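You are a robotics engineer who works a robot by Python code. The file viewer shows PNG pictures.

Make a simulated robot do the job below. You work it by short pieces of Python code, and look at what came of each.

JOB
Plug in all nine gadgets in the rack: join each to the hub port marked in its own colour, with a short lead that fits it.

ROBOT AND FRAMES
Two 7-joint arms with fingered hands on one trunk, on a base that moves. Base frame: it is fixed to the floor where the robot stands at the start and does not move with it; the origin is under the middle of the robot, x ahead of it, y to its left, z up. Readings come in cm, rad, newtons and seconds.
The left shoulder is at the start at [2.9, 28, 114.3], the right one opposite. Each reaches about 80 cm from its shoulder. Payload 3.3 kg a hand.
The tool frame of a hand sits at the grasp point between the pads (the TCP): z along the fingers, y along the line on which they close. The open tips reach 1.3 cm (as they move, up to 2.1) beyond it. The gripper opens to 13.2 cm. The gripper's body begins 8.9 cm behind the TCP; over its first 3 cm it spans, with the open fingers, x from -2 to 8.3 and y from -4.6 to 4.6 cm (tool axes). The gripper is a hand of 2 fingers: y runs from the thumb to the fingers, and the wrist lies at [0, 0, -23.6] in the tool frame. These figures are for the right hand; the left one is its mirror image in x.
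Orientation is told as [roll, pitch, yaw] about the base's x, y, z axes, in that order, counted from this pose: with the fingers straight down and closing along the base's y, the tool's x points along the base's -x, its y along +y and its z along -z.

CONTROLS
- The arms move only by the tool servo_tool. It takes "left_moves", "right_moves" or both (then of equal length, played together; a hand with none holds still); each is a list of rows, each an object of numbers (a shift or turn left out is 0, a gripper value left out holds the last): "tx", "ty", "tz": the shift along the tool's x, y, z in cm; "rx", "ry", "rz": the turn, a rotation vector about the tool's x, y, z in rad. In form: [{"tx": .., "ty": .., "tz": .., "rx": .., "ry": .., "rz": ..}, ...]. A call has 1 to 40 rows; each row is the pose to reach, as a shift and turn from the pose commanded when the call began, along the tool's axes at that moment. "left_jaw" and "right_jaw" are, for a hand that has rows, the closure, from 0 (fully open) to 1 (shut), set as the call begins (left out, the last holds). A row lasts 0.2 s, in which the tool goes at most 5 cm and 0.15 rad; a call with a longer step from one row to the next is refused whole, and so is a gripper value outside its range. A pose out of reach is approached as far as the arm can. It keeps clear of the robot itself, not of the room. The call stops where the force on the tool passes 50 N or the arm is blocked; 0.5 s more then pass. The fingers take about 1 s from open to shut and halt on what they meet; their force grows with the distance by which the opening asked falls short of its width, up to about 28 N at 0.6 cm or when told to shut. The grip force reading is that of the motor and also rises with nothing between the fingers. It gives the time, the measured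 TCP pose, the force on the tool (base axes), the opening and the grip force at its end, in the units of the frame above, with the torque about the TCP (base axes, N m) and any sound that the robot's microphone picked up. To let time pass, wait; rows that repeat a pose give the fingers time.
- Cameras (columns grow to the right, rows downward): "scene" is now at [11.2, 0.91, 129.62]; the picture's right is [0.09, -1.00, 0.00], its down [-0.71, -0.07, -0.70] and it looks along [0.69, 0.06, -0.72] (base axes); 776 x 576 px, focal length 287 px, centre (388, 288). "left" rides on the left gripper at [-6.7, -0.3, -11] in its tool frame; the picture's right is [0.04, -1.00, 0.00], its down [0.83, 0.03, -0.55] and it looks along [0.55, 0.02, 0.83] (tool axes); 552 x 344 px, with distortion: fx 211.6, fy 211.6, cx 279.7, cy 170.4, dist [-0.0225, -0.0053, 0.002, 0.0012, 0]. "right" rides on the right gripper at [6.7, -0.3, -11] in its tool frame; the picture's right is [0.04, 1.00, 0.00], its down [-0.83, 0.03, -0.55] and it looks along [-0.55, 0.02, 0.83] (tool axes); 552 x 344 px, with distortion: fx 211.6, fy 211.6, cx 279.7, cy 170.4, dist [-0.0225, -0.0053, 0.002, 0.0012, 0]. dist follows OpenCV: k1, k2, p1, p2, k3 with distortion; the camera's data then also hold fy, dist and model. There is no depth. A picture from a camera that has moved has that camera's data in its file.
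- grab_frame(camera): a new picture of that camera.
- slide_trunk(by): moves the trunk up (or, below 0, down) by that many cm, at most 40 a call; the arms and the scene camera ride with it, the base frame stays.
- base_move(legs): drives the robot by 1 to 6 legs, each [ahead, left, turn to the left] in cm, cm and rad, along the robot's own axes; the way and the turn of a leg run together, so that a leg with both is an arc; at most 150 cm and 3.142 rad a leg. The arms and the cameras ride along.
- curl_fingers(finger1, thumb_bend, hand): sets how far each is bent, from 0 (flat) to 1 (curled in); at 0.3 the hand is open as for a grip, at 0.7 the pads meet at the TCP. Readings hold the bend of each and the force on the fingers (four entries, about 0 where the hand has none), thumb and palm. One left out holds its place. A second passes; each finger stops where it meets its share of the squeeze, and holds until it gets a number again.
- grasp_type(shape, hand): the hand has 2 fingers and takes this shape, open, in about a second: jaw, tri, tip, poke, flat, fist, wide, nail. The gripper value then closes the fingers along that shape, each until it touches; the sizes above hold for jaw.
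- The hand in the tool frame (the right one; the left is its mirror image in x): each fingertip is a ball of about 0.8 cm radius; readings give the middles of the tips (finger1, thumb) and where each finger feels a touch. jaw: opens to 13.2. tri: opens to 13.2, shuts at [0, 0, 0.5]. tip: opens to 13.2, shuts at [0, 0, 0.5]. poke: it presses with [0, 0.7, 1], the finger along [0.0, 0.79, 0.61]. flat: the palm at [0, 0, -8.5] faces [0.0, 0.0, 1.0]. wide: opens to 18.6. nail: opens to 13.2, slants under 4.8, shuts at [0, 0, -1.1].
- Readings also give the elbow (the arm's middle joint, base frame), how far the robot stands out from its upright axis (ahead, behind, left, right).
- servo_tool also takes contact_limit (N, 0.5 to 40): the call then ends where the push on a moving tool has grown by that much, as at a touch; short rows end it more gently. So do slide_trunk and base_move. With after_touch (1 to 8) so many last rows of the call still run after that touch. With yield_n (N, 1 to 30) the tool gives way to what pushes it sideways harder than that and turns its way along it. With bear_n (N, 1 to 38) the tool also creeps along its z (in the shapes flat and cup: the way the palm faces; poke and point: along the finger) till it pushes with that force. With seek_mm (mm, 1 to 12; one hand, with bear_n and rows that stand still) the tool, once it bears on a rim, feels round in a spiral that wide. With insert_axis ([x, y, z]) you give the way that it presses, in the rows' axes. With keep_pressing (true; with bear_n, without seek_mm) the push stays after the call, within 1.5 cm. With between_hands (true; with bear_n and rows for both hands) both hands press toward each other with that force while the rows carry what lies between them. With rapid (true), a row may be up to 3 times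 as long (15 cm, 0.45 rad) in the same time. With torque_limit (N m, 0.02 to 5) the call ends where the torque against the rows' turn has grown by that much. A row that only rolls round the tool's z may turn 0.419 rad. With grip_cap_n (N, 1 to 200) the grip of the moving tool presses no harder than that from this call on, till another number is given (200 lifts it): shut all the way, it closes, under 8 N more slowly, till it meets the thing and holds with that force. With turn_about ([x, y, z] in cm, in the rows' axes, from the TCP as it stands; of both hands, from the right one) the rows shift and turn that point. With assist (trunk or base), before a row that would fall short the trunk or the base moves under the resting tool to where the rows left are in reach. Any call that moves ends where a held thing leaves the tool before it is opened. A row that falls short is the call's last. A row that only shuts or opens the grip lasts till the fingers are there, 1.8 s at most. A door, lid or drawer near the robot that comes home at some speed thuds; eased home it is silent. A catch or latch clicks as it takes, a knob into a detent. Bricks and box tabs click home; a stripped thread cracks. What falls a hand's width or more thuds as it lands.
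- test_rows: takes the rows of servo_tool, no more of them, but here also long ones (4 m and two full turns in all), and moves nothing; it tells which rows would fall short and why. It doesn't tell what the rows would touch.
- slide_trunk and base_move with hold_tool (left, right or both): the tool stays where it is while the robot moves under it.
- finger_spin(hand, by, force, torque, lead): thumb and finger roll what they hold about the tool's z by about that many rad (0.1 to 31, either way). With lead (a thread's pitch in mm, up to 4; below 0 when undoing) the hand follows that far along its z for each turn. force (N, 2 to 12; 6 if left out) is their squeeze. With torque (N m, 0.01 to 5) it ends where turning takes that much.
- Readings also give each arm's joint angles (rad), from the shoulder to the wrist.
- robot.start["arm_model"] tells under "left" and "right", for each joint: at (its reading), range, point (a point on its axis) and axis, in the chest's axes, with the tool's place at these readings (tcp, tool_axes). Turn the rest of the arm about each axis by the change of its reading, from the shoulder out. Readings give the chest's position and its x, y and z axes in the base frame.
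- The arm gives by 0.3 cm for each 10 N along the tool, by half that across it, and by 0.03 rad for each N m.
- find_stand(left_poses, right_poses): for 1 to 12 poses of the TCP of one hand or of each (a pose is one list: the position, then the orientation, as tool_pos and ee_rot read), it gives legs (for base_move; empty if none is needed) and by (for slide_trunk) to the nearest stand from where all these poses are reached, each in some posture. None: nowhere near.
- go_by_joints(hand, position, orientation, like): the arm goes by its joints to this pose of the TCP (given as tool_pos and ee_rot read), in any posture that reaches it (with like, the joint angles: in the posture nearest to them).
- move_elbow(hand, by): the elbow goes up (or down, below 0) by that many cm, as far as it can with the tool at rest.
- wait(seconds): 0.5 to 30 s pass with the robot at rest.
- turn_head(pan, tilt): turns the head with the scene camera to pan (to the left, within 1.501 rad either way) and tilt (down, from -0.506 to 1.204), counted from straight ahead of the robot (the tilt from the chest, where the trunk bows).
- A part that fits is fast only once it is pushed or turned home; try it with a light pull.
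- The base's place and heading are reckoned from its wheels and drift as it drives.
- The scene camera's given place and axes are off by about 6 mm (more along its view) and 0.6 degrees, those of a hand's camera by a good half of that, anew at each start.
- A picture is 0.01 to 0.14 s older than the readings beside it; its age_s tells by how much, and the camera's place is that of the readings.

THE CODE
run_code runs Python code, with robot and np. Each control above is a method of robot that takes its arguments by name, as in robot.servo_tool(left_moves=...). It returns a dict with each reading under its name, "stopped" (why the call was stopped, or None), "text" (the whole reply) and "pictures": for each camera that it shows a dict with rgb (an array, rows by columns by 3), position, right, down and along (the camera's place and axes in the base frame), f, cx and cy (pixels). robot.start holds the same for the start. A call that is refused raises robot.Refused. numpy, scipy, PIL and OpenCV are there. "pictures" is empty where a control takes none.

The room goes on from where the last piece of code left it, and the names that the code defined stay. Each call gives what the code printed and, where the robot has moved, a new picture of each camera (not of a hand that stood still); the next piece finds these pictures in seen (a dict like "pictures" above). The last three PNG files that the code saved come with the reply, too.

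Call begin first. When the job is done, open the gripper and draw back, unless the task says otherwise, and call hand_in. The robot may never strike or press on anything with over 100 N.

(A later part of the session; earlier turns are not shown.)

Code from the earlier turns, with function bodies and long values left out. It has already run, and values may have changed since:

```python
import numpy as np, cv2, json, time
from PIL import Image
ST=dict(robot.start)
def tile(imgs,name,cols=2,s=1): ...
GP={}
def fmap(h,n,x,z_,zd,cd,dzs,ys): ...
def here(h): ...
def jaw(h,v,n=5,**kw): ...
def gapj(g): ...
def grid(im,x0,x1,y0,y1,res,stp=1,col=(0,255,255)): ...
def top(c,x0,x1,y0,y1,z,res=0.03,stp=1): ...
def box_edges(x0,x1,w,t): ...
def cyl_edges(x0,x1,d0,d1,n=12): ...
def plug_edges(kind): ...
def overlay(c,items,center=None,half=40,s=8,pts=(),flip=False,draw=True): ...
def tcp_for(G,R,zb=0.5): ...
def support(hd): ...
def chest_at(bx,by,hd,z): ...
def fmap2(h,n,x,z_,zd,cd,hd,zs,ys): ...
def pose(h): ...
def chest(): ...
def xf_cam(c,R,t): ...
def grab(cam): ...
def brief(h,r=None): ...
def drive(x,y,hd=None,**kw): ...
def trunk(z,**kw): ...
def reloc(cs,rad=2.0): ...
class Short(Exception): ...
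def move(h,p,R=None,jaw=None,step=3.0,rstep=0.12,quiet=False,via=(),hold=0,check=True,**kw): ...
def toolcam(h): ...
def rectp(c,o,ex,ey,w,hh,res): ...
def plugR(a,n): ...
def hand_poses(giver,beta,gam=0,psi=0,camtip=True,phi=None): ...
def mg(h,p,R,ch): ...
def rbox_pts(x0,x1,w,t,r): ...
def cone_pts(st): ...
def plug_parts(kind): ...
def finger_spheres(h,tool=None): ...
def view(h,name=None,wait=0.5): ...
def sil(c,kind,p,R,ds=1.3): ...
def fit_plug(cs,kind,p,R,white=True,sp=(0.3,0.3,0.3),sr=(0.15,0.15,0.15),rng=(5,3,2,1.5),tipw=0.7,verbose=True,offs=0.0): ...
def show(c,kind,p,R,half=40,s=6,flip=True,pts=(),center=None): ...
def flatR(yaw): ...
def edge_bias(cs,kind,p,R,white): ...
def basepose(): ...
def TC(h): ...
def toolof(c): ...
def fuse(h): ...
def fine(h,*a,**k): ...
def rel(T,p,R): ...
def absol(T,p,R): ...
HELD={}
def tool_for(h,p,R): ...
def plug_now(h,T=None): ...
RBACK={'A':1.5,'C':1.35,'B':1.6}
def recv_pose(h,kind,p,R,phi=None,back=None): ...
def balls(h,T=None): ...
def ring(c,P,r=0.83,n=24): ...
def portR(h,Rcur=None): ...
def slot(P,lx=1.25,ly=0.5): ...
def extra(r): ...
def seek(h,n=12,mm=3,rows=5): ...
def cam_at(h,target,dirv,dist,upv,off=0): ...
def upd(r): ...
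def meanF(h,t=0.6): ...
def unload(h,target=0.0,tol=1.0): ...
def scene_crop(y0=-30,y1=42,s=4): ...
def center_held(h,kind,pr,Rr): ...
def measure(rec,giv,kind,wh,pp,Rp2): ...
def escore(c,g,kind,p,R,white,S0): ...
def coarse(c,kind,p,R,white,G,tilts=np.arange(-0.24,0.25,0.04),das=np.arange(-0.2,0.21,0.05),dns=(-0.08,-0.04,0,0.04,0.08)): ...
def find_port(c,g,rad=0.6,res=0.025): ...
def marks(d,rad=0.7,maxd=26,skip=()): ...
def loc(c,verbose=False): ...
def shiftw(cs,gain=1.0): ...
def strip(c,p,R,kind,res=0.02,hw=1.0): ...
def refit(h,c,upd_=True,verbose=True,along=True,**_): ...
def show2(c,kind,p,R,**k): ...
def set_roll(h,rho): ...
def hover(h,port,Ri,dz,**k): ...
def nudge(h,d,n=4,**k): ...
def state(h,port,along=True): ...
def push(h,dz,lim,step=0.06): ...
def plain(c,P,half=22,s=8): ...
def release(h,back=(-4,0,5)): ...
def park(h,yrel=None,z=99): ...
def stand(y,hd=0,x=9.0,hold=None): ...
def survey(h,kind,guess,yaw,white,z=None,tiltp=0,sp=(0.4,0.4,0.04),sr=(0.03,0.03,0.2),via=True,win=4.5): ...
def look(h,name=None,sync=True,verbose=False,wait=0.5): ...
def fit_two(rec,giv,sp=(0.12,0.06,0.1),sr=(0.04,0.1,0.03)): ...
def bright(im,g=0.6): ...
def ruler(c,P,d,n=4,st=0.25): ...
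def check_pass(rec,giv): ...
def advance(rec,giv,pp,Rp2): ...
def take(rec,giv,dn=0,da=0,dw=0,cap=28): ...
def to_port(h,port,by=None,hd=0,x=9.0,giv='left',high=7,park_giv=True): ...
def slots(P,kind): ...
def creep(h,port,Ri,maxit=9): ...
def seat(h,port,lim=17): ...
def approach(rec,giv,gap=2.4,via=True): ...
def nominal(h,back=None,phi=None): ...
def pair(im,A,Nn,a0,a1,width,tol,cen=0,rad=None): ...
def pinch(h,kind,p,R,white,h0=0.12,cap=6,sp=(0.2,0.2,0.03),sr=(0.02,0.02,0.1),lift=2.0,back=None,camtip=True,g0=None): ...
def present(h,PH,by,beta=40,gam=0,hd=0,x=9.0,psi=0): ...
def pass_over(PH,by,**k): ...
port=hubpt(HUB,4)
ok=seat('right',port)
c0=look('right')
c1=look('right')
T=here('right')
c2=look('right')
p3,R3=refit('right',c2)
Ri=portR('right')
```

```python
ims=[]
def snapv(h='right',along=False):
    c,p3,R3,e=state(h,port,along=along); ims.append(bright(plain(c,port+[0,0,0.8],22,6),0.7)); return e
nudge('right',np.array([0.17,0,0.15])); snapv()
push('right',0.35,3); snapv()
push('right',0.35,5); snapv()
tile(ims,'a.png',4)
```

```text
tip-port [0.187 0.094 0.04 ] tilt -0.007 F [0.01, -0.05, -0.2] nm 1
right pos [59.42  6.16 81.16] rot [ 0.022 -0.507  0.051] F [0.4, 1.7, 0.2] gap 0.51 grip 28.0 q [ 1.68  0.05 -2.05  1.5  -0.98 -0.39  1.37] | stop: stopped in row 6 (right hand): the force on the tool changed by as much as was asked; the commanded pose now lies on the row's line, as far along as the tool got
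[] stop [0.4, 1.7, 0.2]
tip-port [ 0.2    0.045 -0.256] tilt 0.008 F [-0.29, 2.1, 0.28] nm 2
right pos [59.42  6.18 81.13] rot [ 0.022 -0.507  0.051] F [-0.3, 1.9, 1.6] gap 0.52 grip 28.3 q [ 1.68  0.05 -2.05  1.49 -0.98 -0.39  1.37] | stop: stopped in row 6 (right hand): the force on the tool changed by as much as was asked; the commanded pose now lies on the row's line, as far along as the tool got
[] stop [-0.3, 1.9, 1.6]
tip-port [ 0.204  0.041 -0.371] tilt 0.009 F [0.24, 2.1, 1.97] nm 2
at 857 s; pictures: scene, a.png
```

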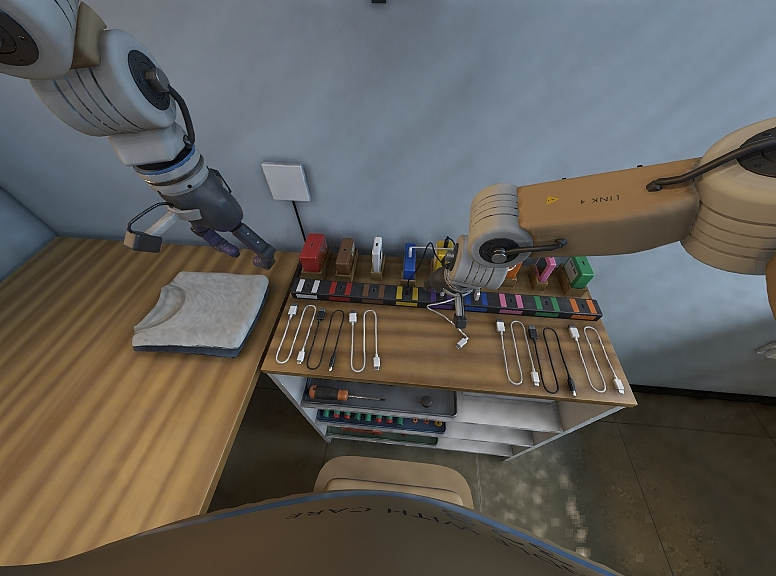

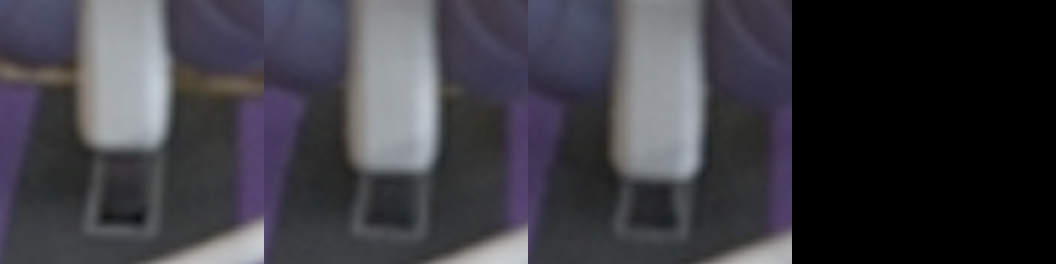

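```python
ims=[]
nudge('right',np.array([0,0.05,0])); 
r=push('right',1.4,20,0.08); sn='snap' in r['text']; snapv()
print(sn)
tile(ims,'a.png',4)
```

```text
['heard: snap'] end [0.1, -0.8, 15.1]
tip-port [ 0.087  0.04  -1.175] tilt 0.052 F [-0.43, -0.69, 16.4] nm 0
True
at 862 s; pictures: scene, right, a.png
```

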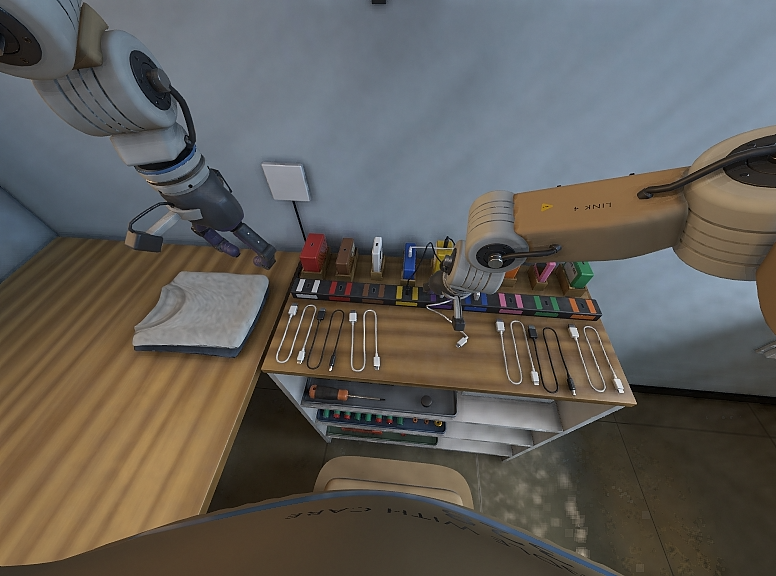

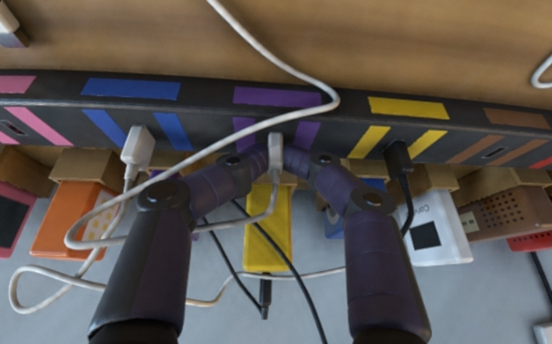

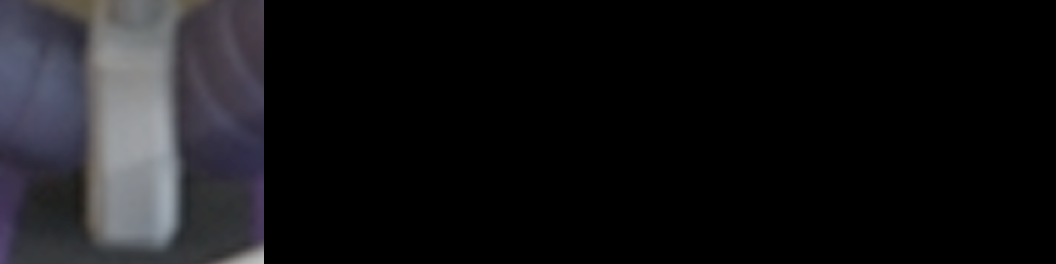

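```python
release('right')
c=look('right')
Image.fromarray(scene_crop(-30,42,4)).save('b.png')
tile([top(c,38,62,-10,16,76.4,0.04)],'a.png',1)
```

```text
right pos [53.19  6.12 87.28] rot [ 0.023 -0.507  0.05 ] F [-0.7, -0.2, 0.4] gap 2.29 grip 0.1 q [ 1.84  0.09 -1.93  1.87 -1.23 -0.39  1.71] | stop: None
at 872 s; pictures: scene, right, b.png, a.png
```

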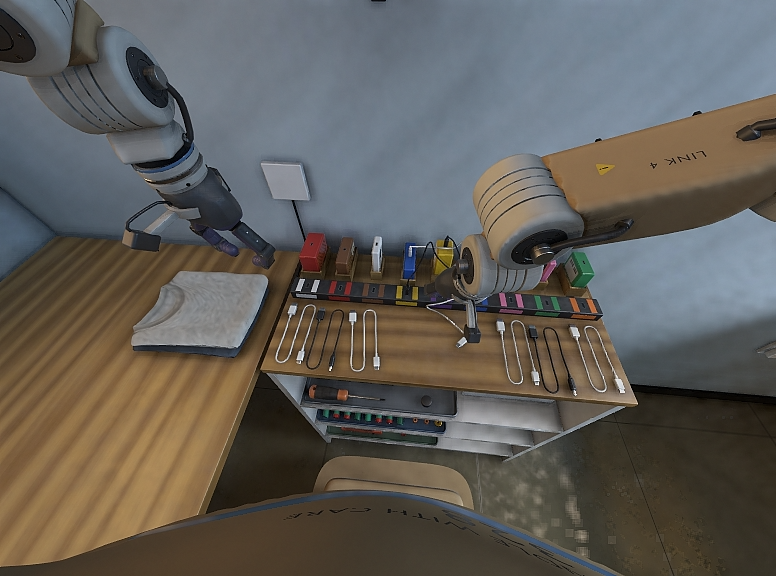

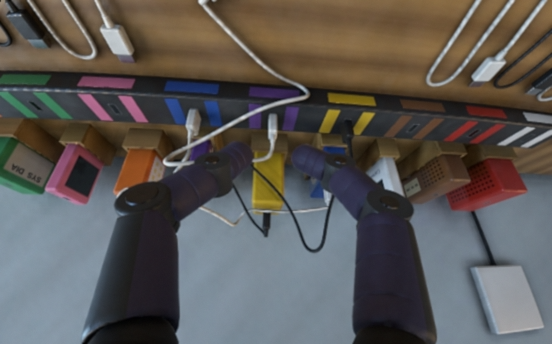

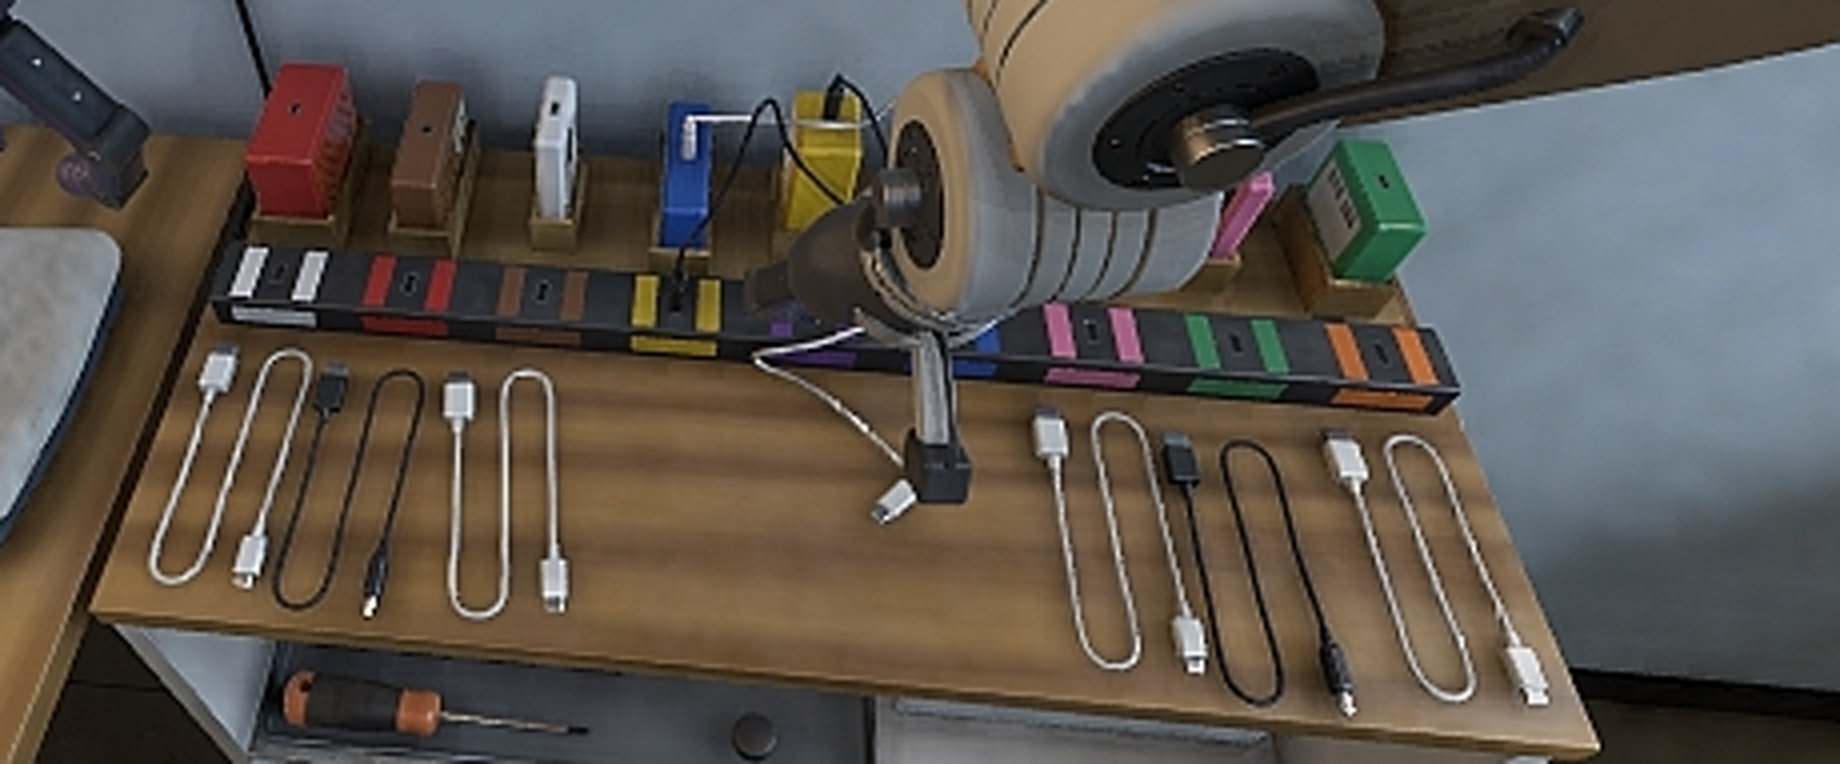

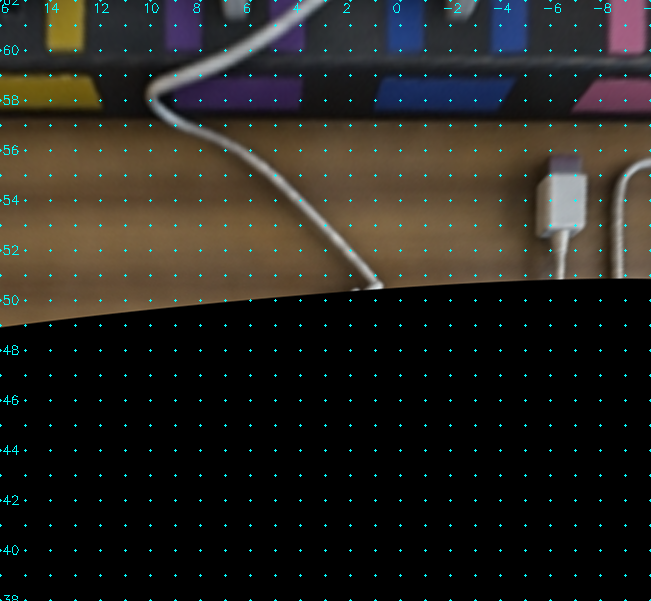

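```python
park('right'); stand(-7)
Image.fromarray(scene_crop(-30,42,4)).save('b.png')
pp,Rp=survey('left','C',(48.4,2.9),138,True,sp=(0.6,0.6,0.04),sr=(0.03,0.03,0.3))
```

```text
base [ 9.141 -7.443 -0.009] None
drift [0. 0. 0.] 0
left pos [48.86  2.74 79.52] rot [-0.003 -0.002  2.411] F [-0.3, -0.4, -0.1] gap 1.67 grip 0.0 q [ 1.77  0.05 -2.13  1.53 -1.03  0.18  0.77] | stop: None
fit C p [48.648  2.795 76.375] a [-0.719  0.694 -0.026] n [-0.028  0.008  1.   ] d [-0.255 -0.088  0.015 -0.013  0.026 -0.035] pts [66] rms 0.3 offs
at 887 s; pictures: scene, right, left, b.png, a.png
```

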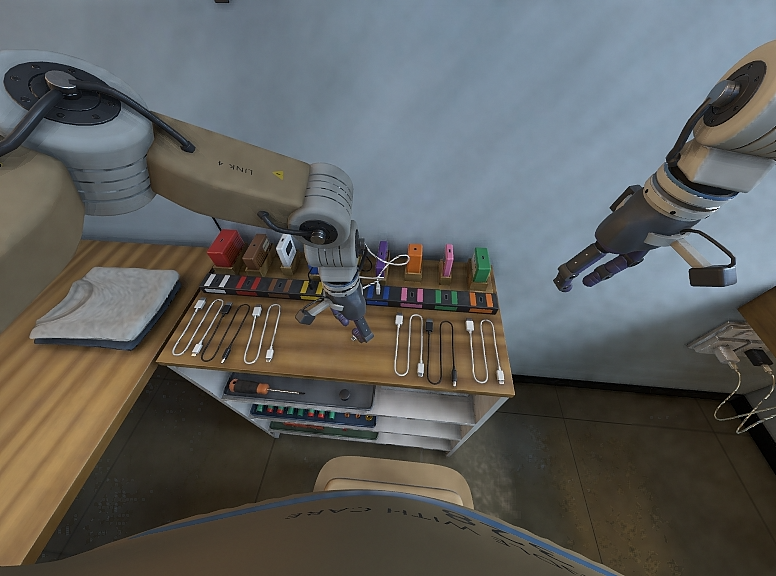

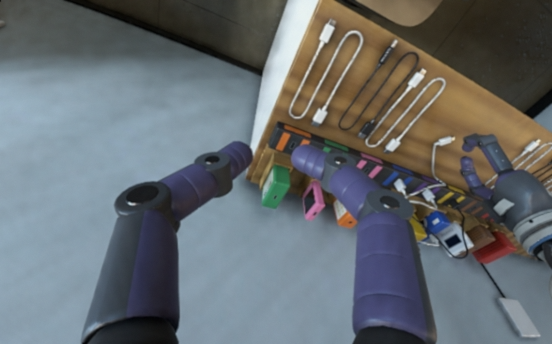

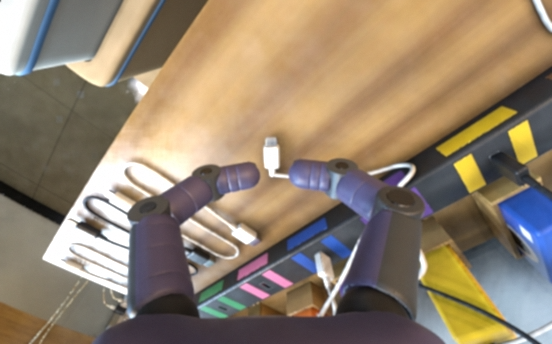

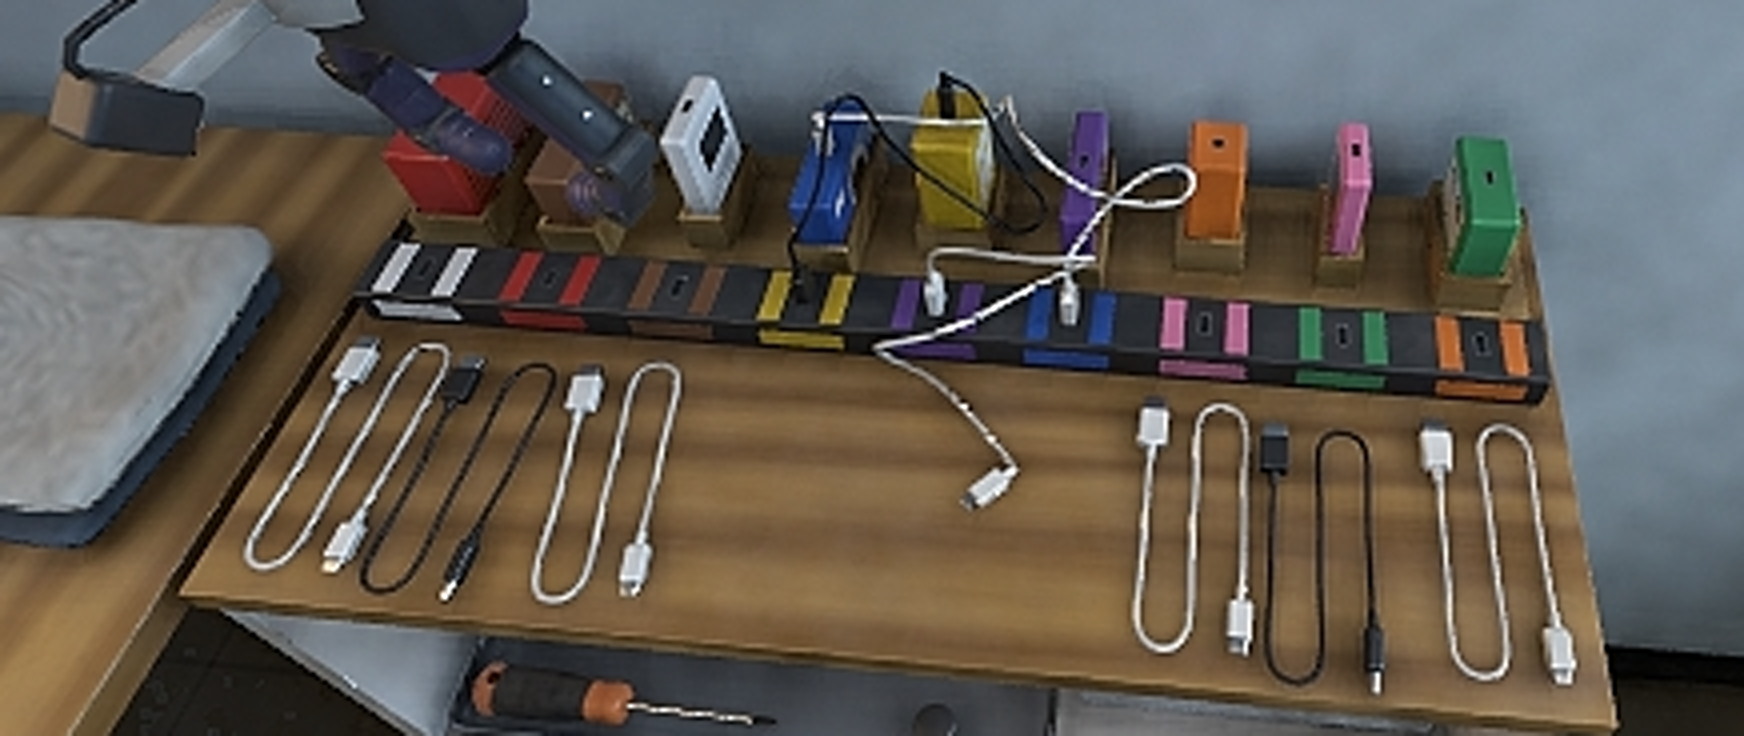

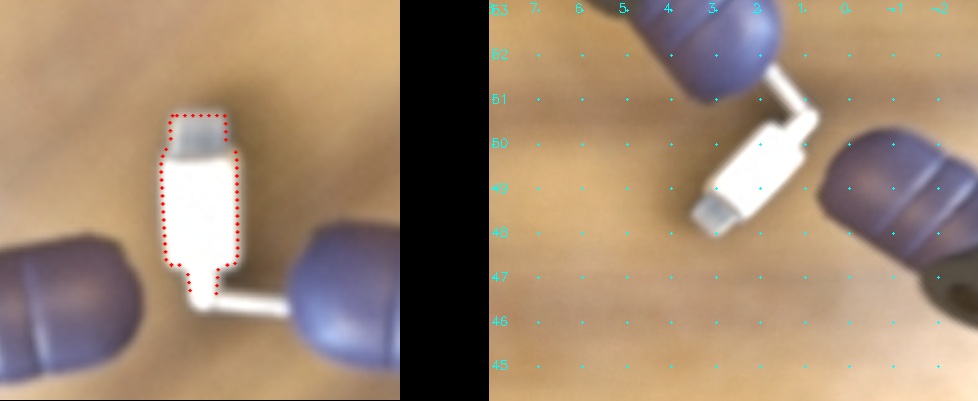

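```python
pinch('left','C',pp,Rp,True,h0=0.14)
```

```text
before closing [-0.421 -0.044 -0.404] tcp z 76.00
held [-0.476 -0.112 -0.395] [-0.999 -0.023  0.034] gap 0.64 [4.5, 0.0, 0.0, 0.0, 4.6, 0.0] [[0.09, 0.46, -0.45], [0.15, -0.7, -0.32]]
at 894 s; pictures: scene, left, a.png
```

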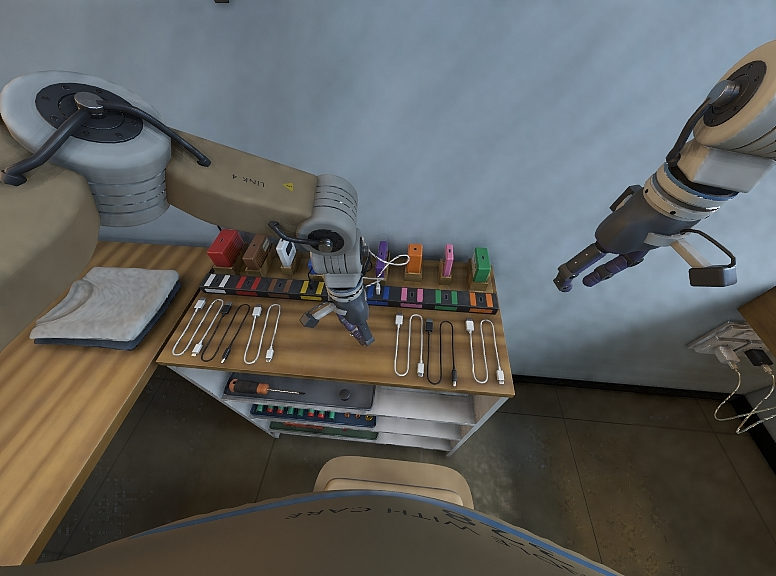

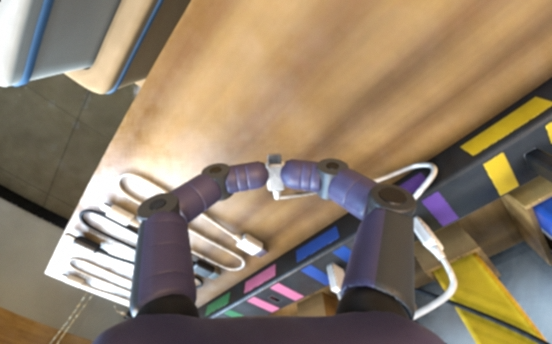

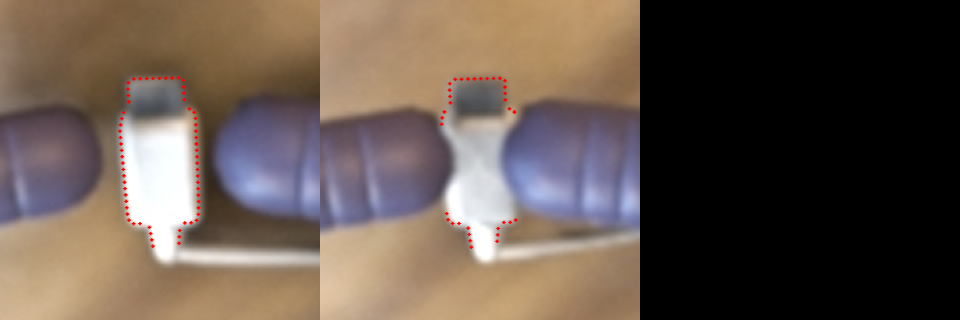

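```python
try:
    pass_over((49.5,1,90.5),7.5,beta=18,gam=-35)
except Short as e: print('Short',e)
```

```text
base [ 9.171  7.504 -0.013] None
left pos [49.77  0.32 90.94] rot [1.026 0.855 2.691] F [0.7, 0.5, -0.8] gap 0.59 grip 5.9 q [ 1.36  0.44 -1.81  1.58 -0.13  0.33  0.25] | stop: None
ball mid in plug frame [-1.485 -0.262 -0.278]
at 908 s; pictures: scene, right, left, a.png
```

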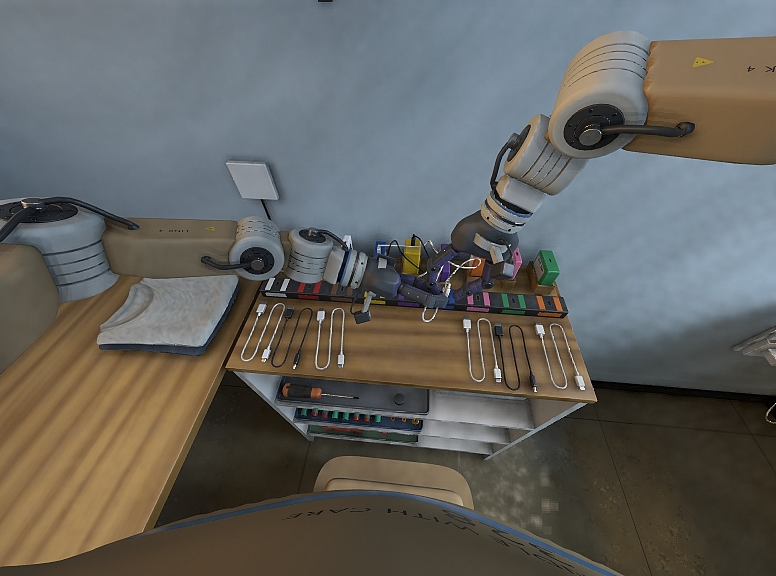

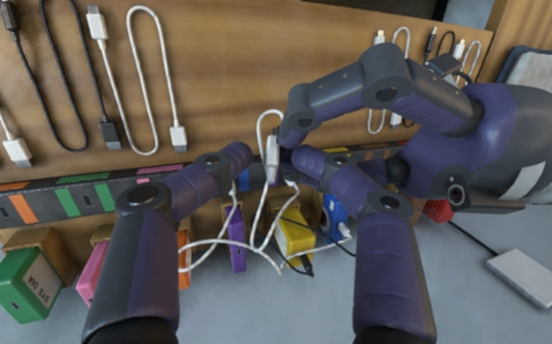

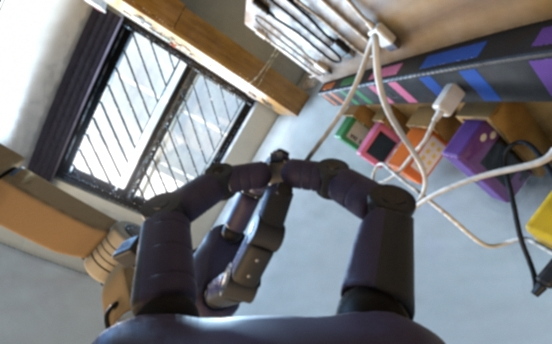

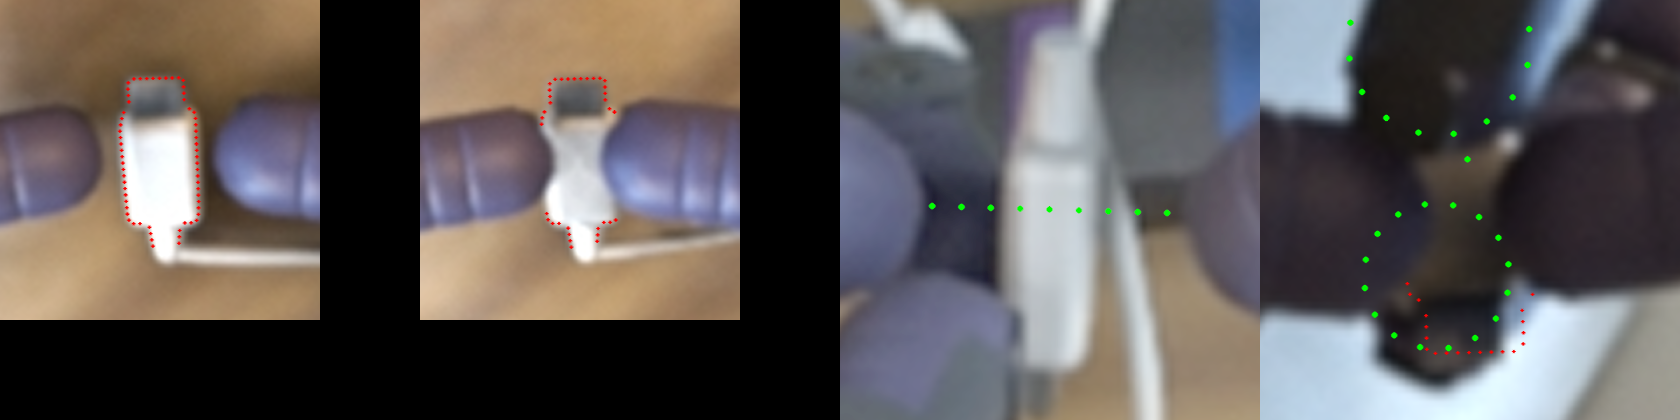

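```python
pp,Rp2=plug_now('left'); print(Rp2[:,1])
dw=0.24*np.sign(Rp2[0,1]); print(dw)
take('right','left',dn=0.02,da=-0.03,dw=dw)
```

```text
[-0.821 -0.17   0.545]
-0.24
closed [9.6, 0.0, 0.0, 0.0, 6.1, 0.1] [[-0.15, 0.75, 0.96], [-0.1, -0.3, 0.58]]
firm 0.32 [25.4, 0.0, 0.1, 0.1, 25.5, 0.0] [[0.02, 0.38, 0.41], [-0.01, -0.3, 0.46]]
lean change -0.009 shift seen [ 0.097  0.014 -0.008]
refit front 75 w0.64 relief 83 w0.58 a [-0.557  0.099 -0.824] ball [-1.247  0.    -0.105]
at 917 s; pictures: scene, right, left, a.png
```

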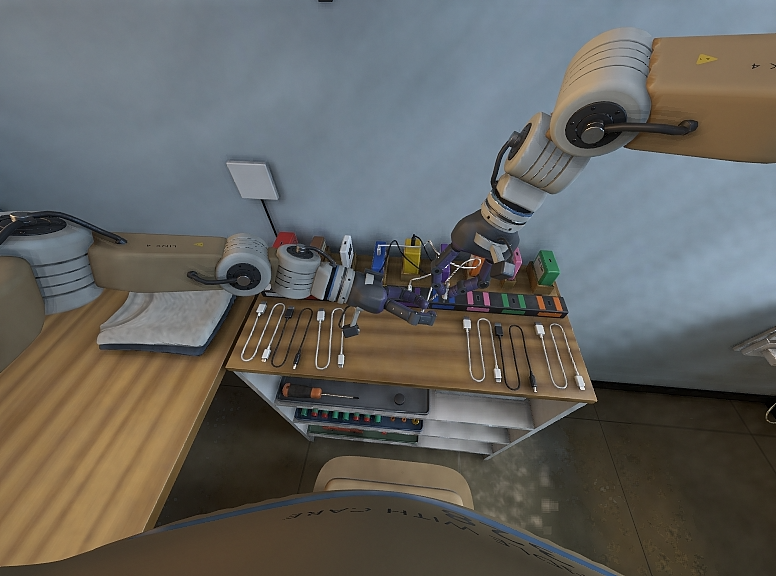

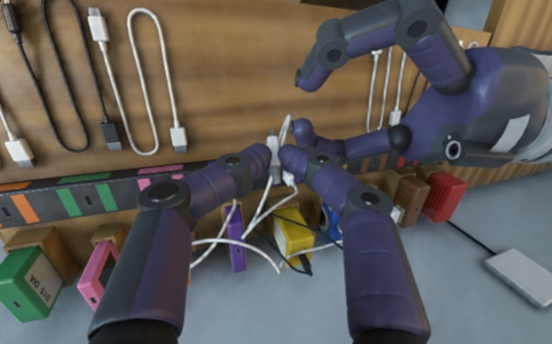

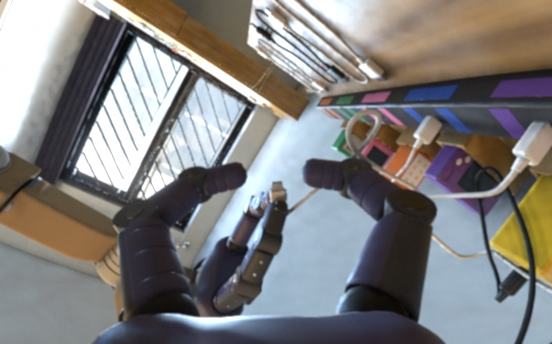

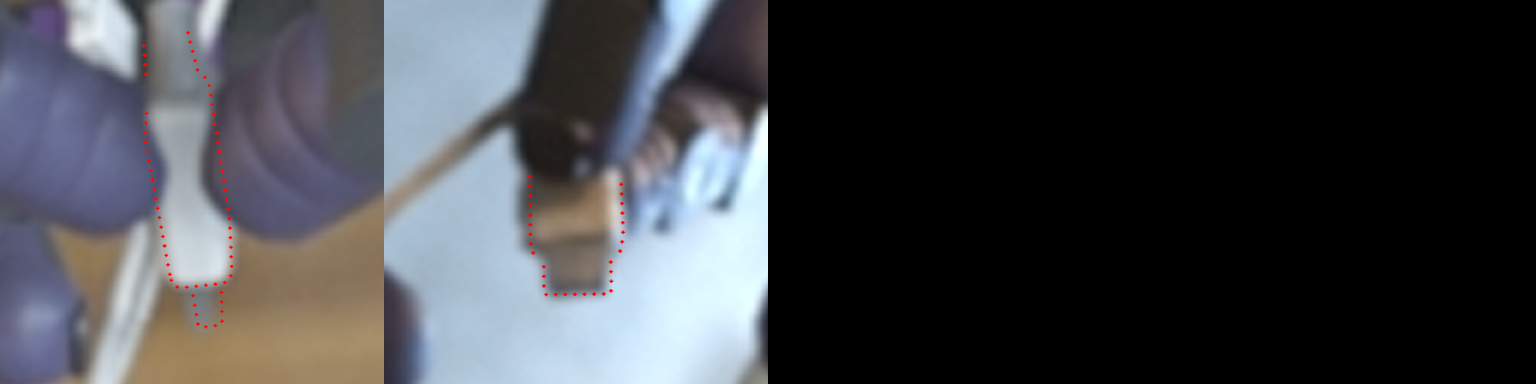

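```python
port=GP['purple'].copy()
Ri=to_port('right',port)
```

```text
refit front 57 w0.64 relief 59 w0.50 a [-0.003  0.025 -1.   ] ball [-1.217  0.    -0.079]
tip-port [-0.003  0.171  1.192] nm 2
at 931 s; pictures: scene, right, left, a.png
```

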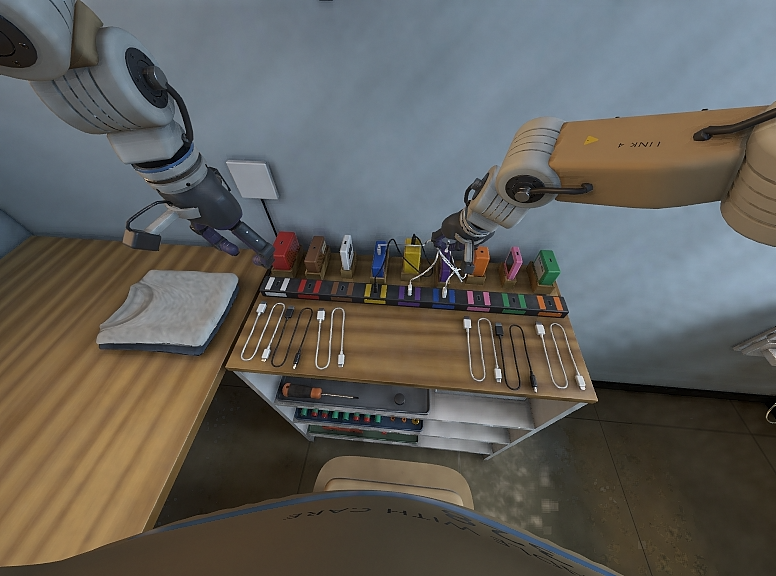

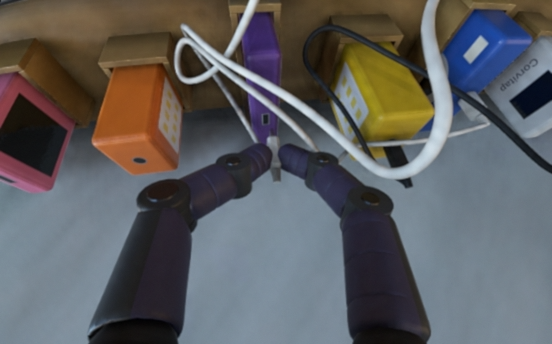

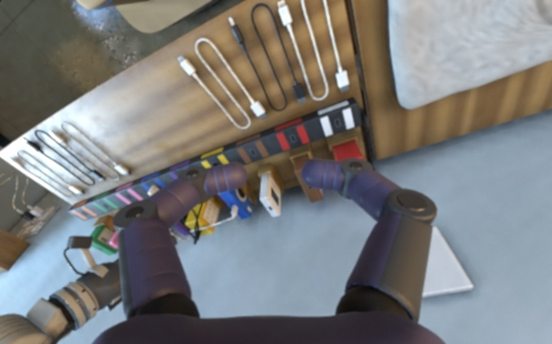

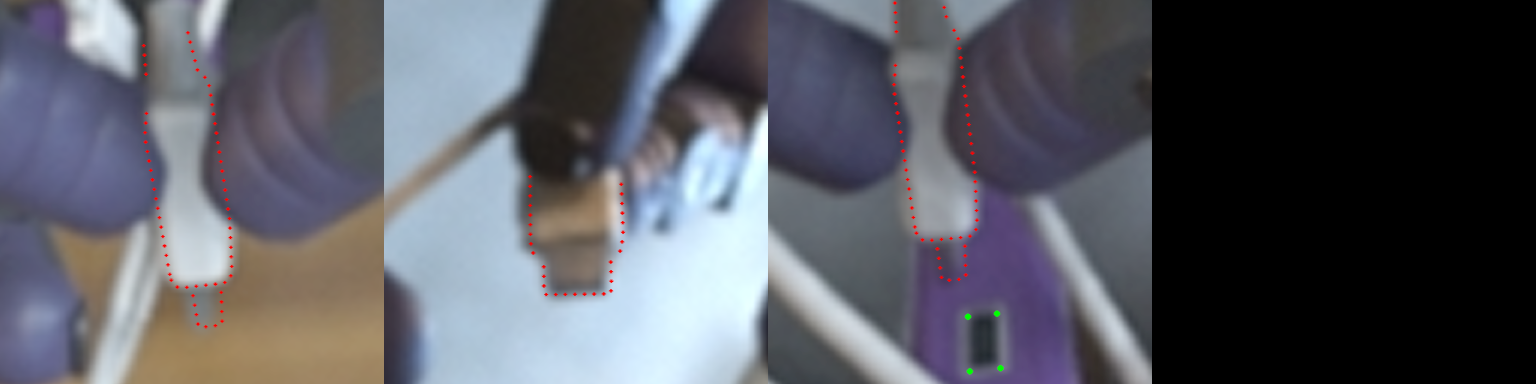

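```python
Ri=portR('right')
creep('right',port,Ri)
```

```text
tip-port [-0.111  0.018  0.67 ] tilt 0.008 F [-0.05, 0.27, 0.14] nm 2
tip-port [0.106 0.039 0.335] tilt 0.008 F [-0.39, -0.1, -0.35] nm 2
tip-port [0.076 0.057 0.228] tilt 0.044 F [0.02, 0.24, 0.14] nm 1
tip-port [ 0.056 -0.027  0.115] tilt 0.057 F [-0.16, 0.26, 2.31] nm 1
at 938 s; pictures: scene, right, a.png
```

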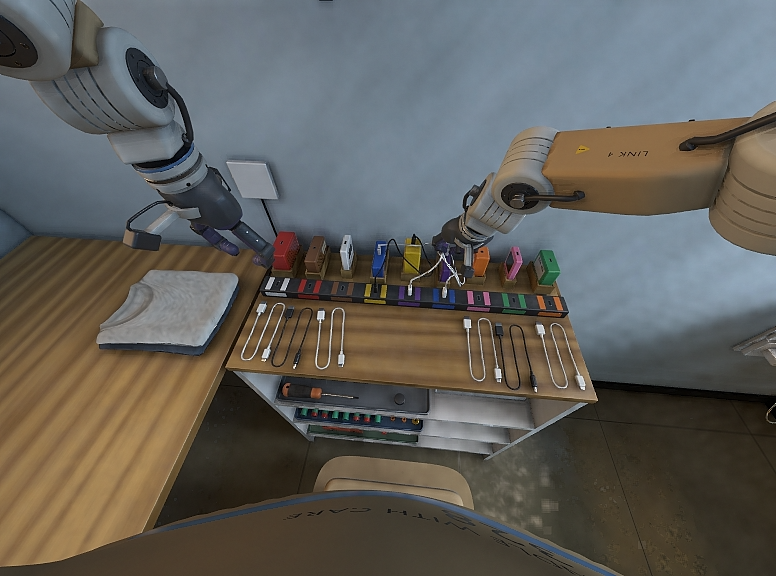

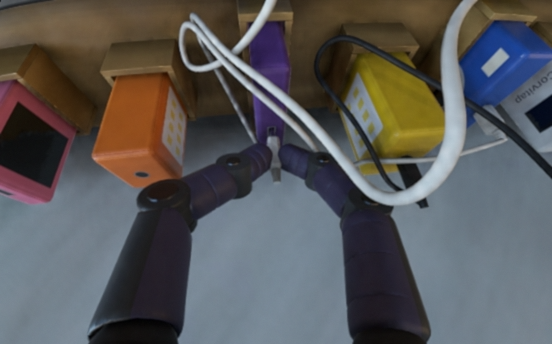

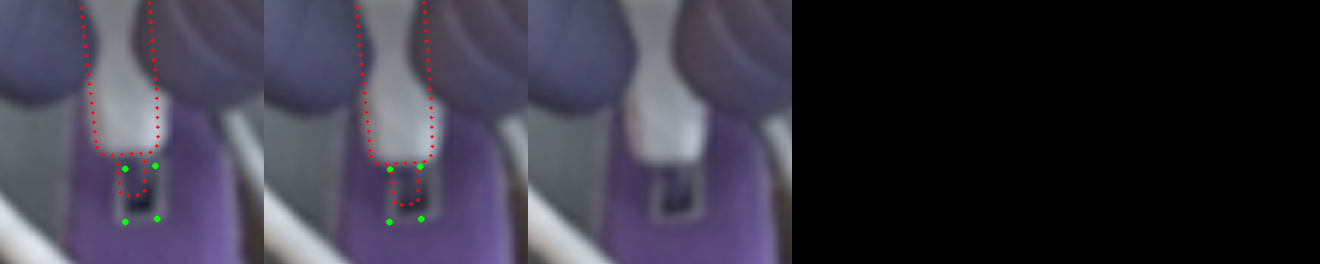

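```python
def reseat(dx,dy=0,h='right'):
    global ims
    ims=[]
    nudge(h,np.array([dx,dy,0.15])); snapv(h)
    push(h,0.3,3); snapv(h)
    push(h,0.3,4); snapv(h)
    tile(ims,'a.png',3,s=1.5)
reseat(-0.15)
```

```text
tip-port [-0.126 -0.152  0.209] tilt 0.014 F [0.14, 0.16, -0.06] nm 1
[] end [0.1, -0.1, 2.8]
tip-port [-0.138 -0.065  0.014] tilt 0.054 F [0.12, 0.22, 2.17] nm 1
right pos [66.79 -1.93 85.23] rot [ 0.175 -0.504 -0.093] F [0.2, -0.2, 2.6] gap 0.34 grip 28.0 q [ 1.76  0.09 -2.09  1.25 -0.81 -0.13  1.25] | stop: stopped in row 5 (right hand): the force on the tool changed by as much as was asked; the commanded pose now lies on the row's line, as far along as the tool got
[] stop [0.2, -0.2, 2.6]
tip-port [-0.239 -0.123  0.03 ] tilt 0.004 F [1.02, 0.24, 2.45] nm 1
at 944 s; pictures: scene, right, a.png
```

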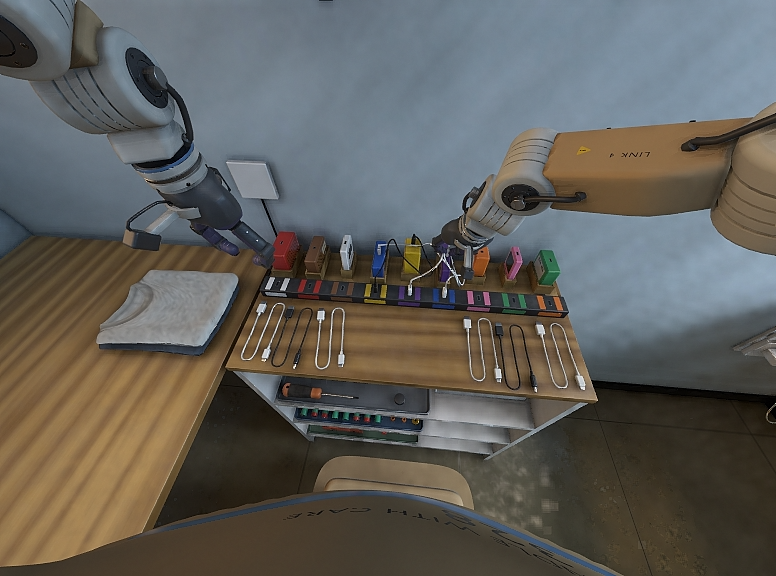

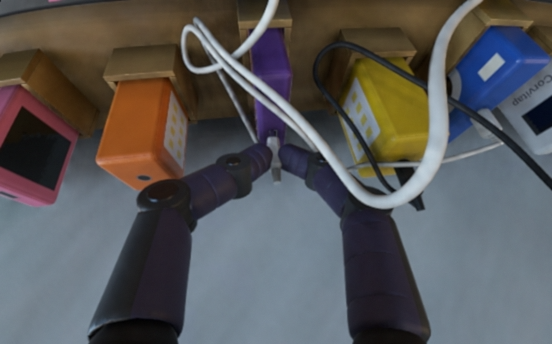

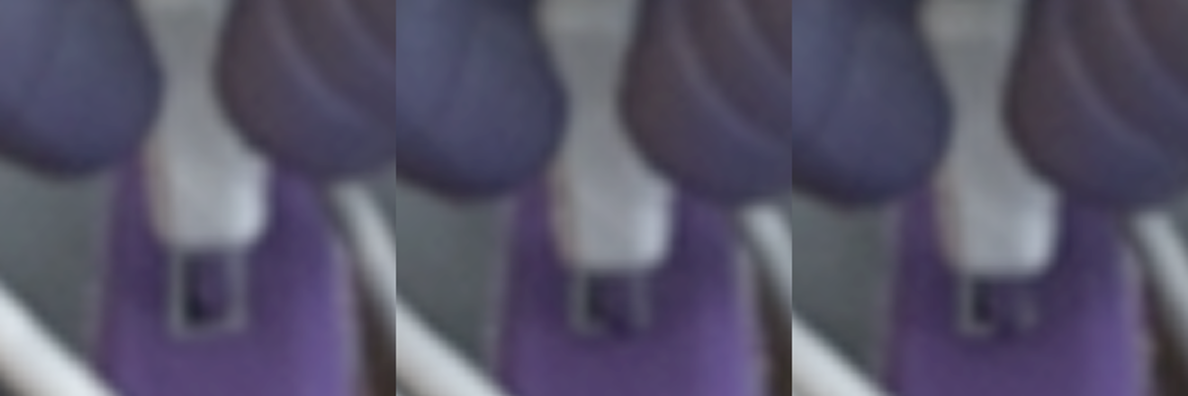

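```python
ims=[]
nudge('right',np.array([0.08,0.07,0.15])); snapv()
push('right',0.2,3); snapv()
tile(ims,'a.png',3,s=1.5)
```

```text
tip-port [-0.157  0.061  0.036] tilt 0.041 F [-0.07, -0.23, 1.66] nm 1
[] end [0.5, -0.9, 3.9]
tip-port [-0.109  0.103  0.021] tilt 0.038 F [-0.44, -1.02, 3.33] nm 1
at 947 s; pictures: scene, a.png
```

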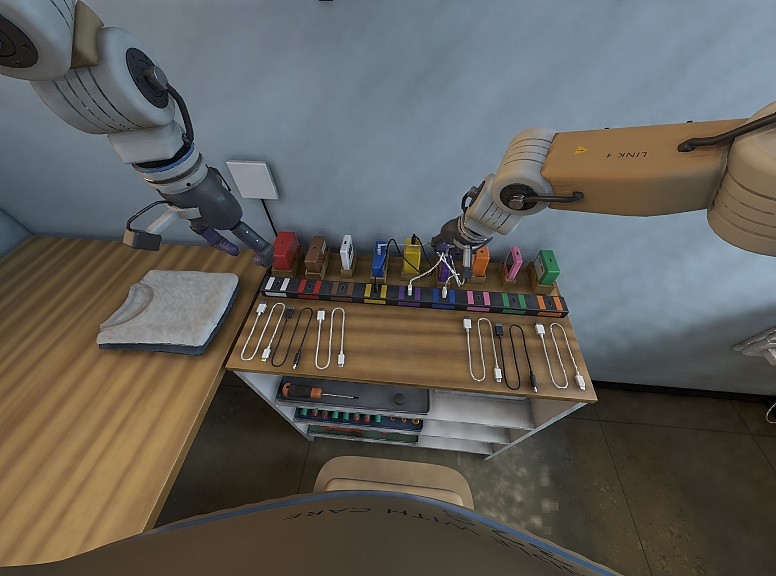

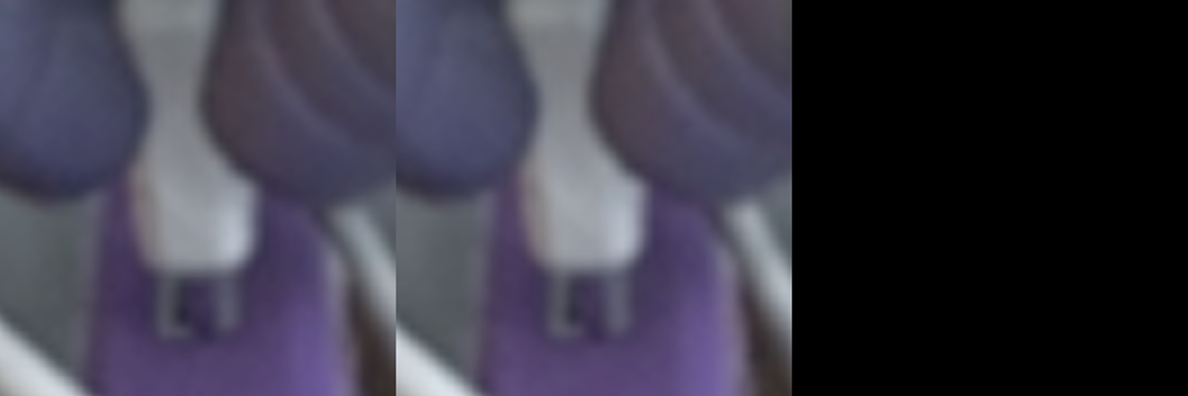

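```python
ims=[]
nudge('right',np.array([0.12,-0.04,0.03])); snapv()
nudge('right',np.array([0.04,0,-0.1])); snapv()
tile(ims,'a.png',3,s=1.5)
```

```text
tip-port [-0.034  0.118  0.001] tilt 0.045 F [-0.41, -0.83, 4.18] nm 1
tip-port [-0.021 -0.019 -0.008] tilt 0.009 F [-0.85, -0.95, 4.06] nm 1
at 950 s; pictures: scene, a.png
```

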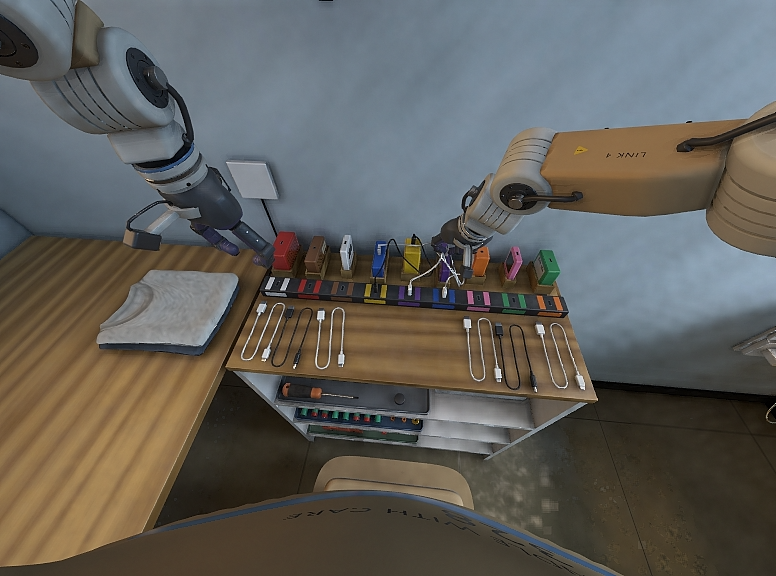

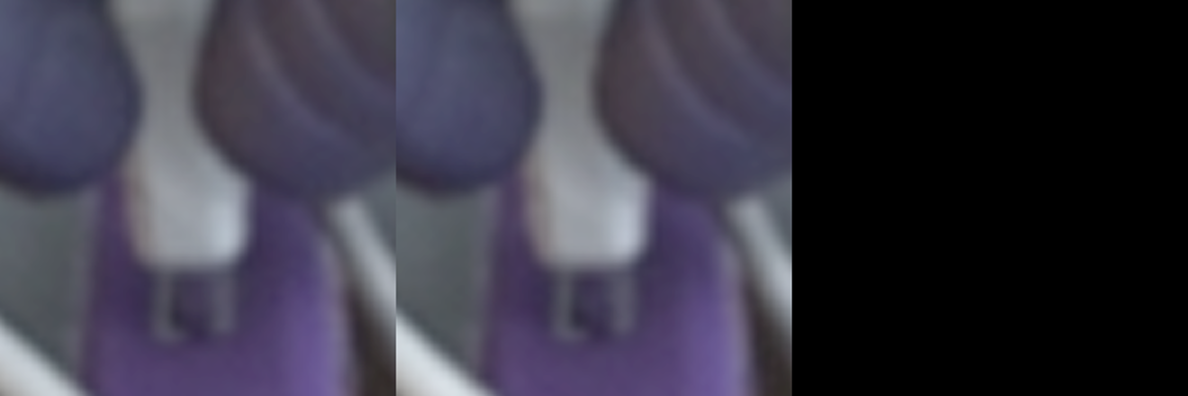

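```python
ims=[]
nudge('right',np.array([0,0,0.35])); e=snapv()
for i in range(5):
    nudge('right',np.array([-0.45*(e[0]+0.02),-0.45*e[1],-0.1]),contact_limit=3); e=snapv()
    if ST['right_mean force'][2]>1.2 or e[2]<-0.15: break
tile(ims,'a.png',4,s=1.5)
```

```text
tip-port [0.078 0.04  0.327] tilt 0.047 F [-0.07, -0.39, 0.16] nm 1
tip-port [0.118 0.037 0.072] tilt 0.046 F [-0.19, 0.28, 1.78] nm 1
at 953 s; pictures: scene, a.png
```

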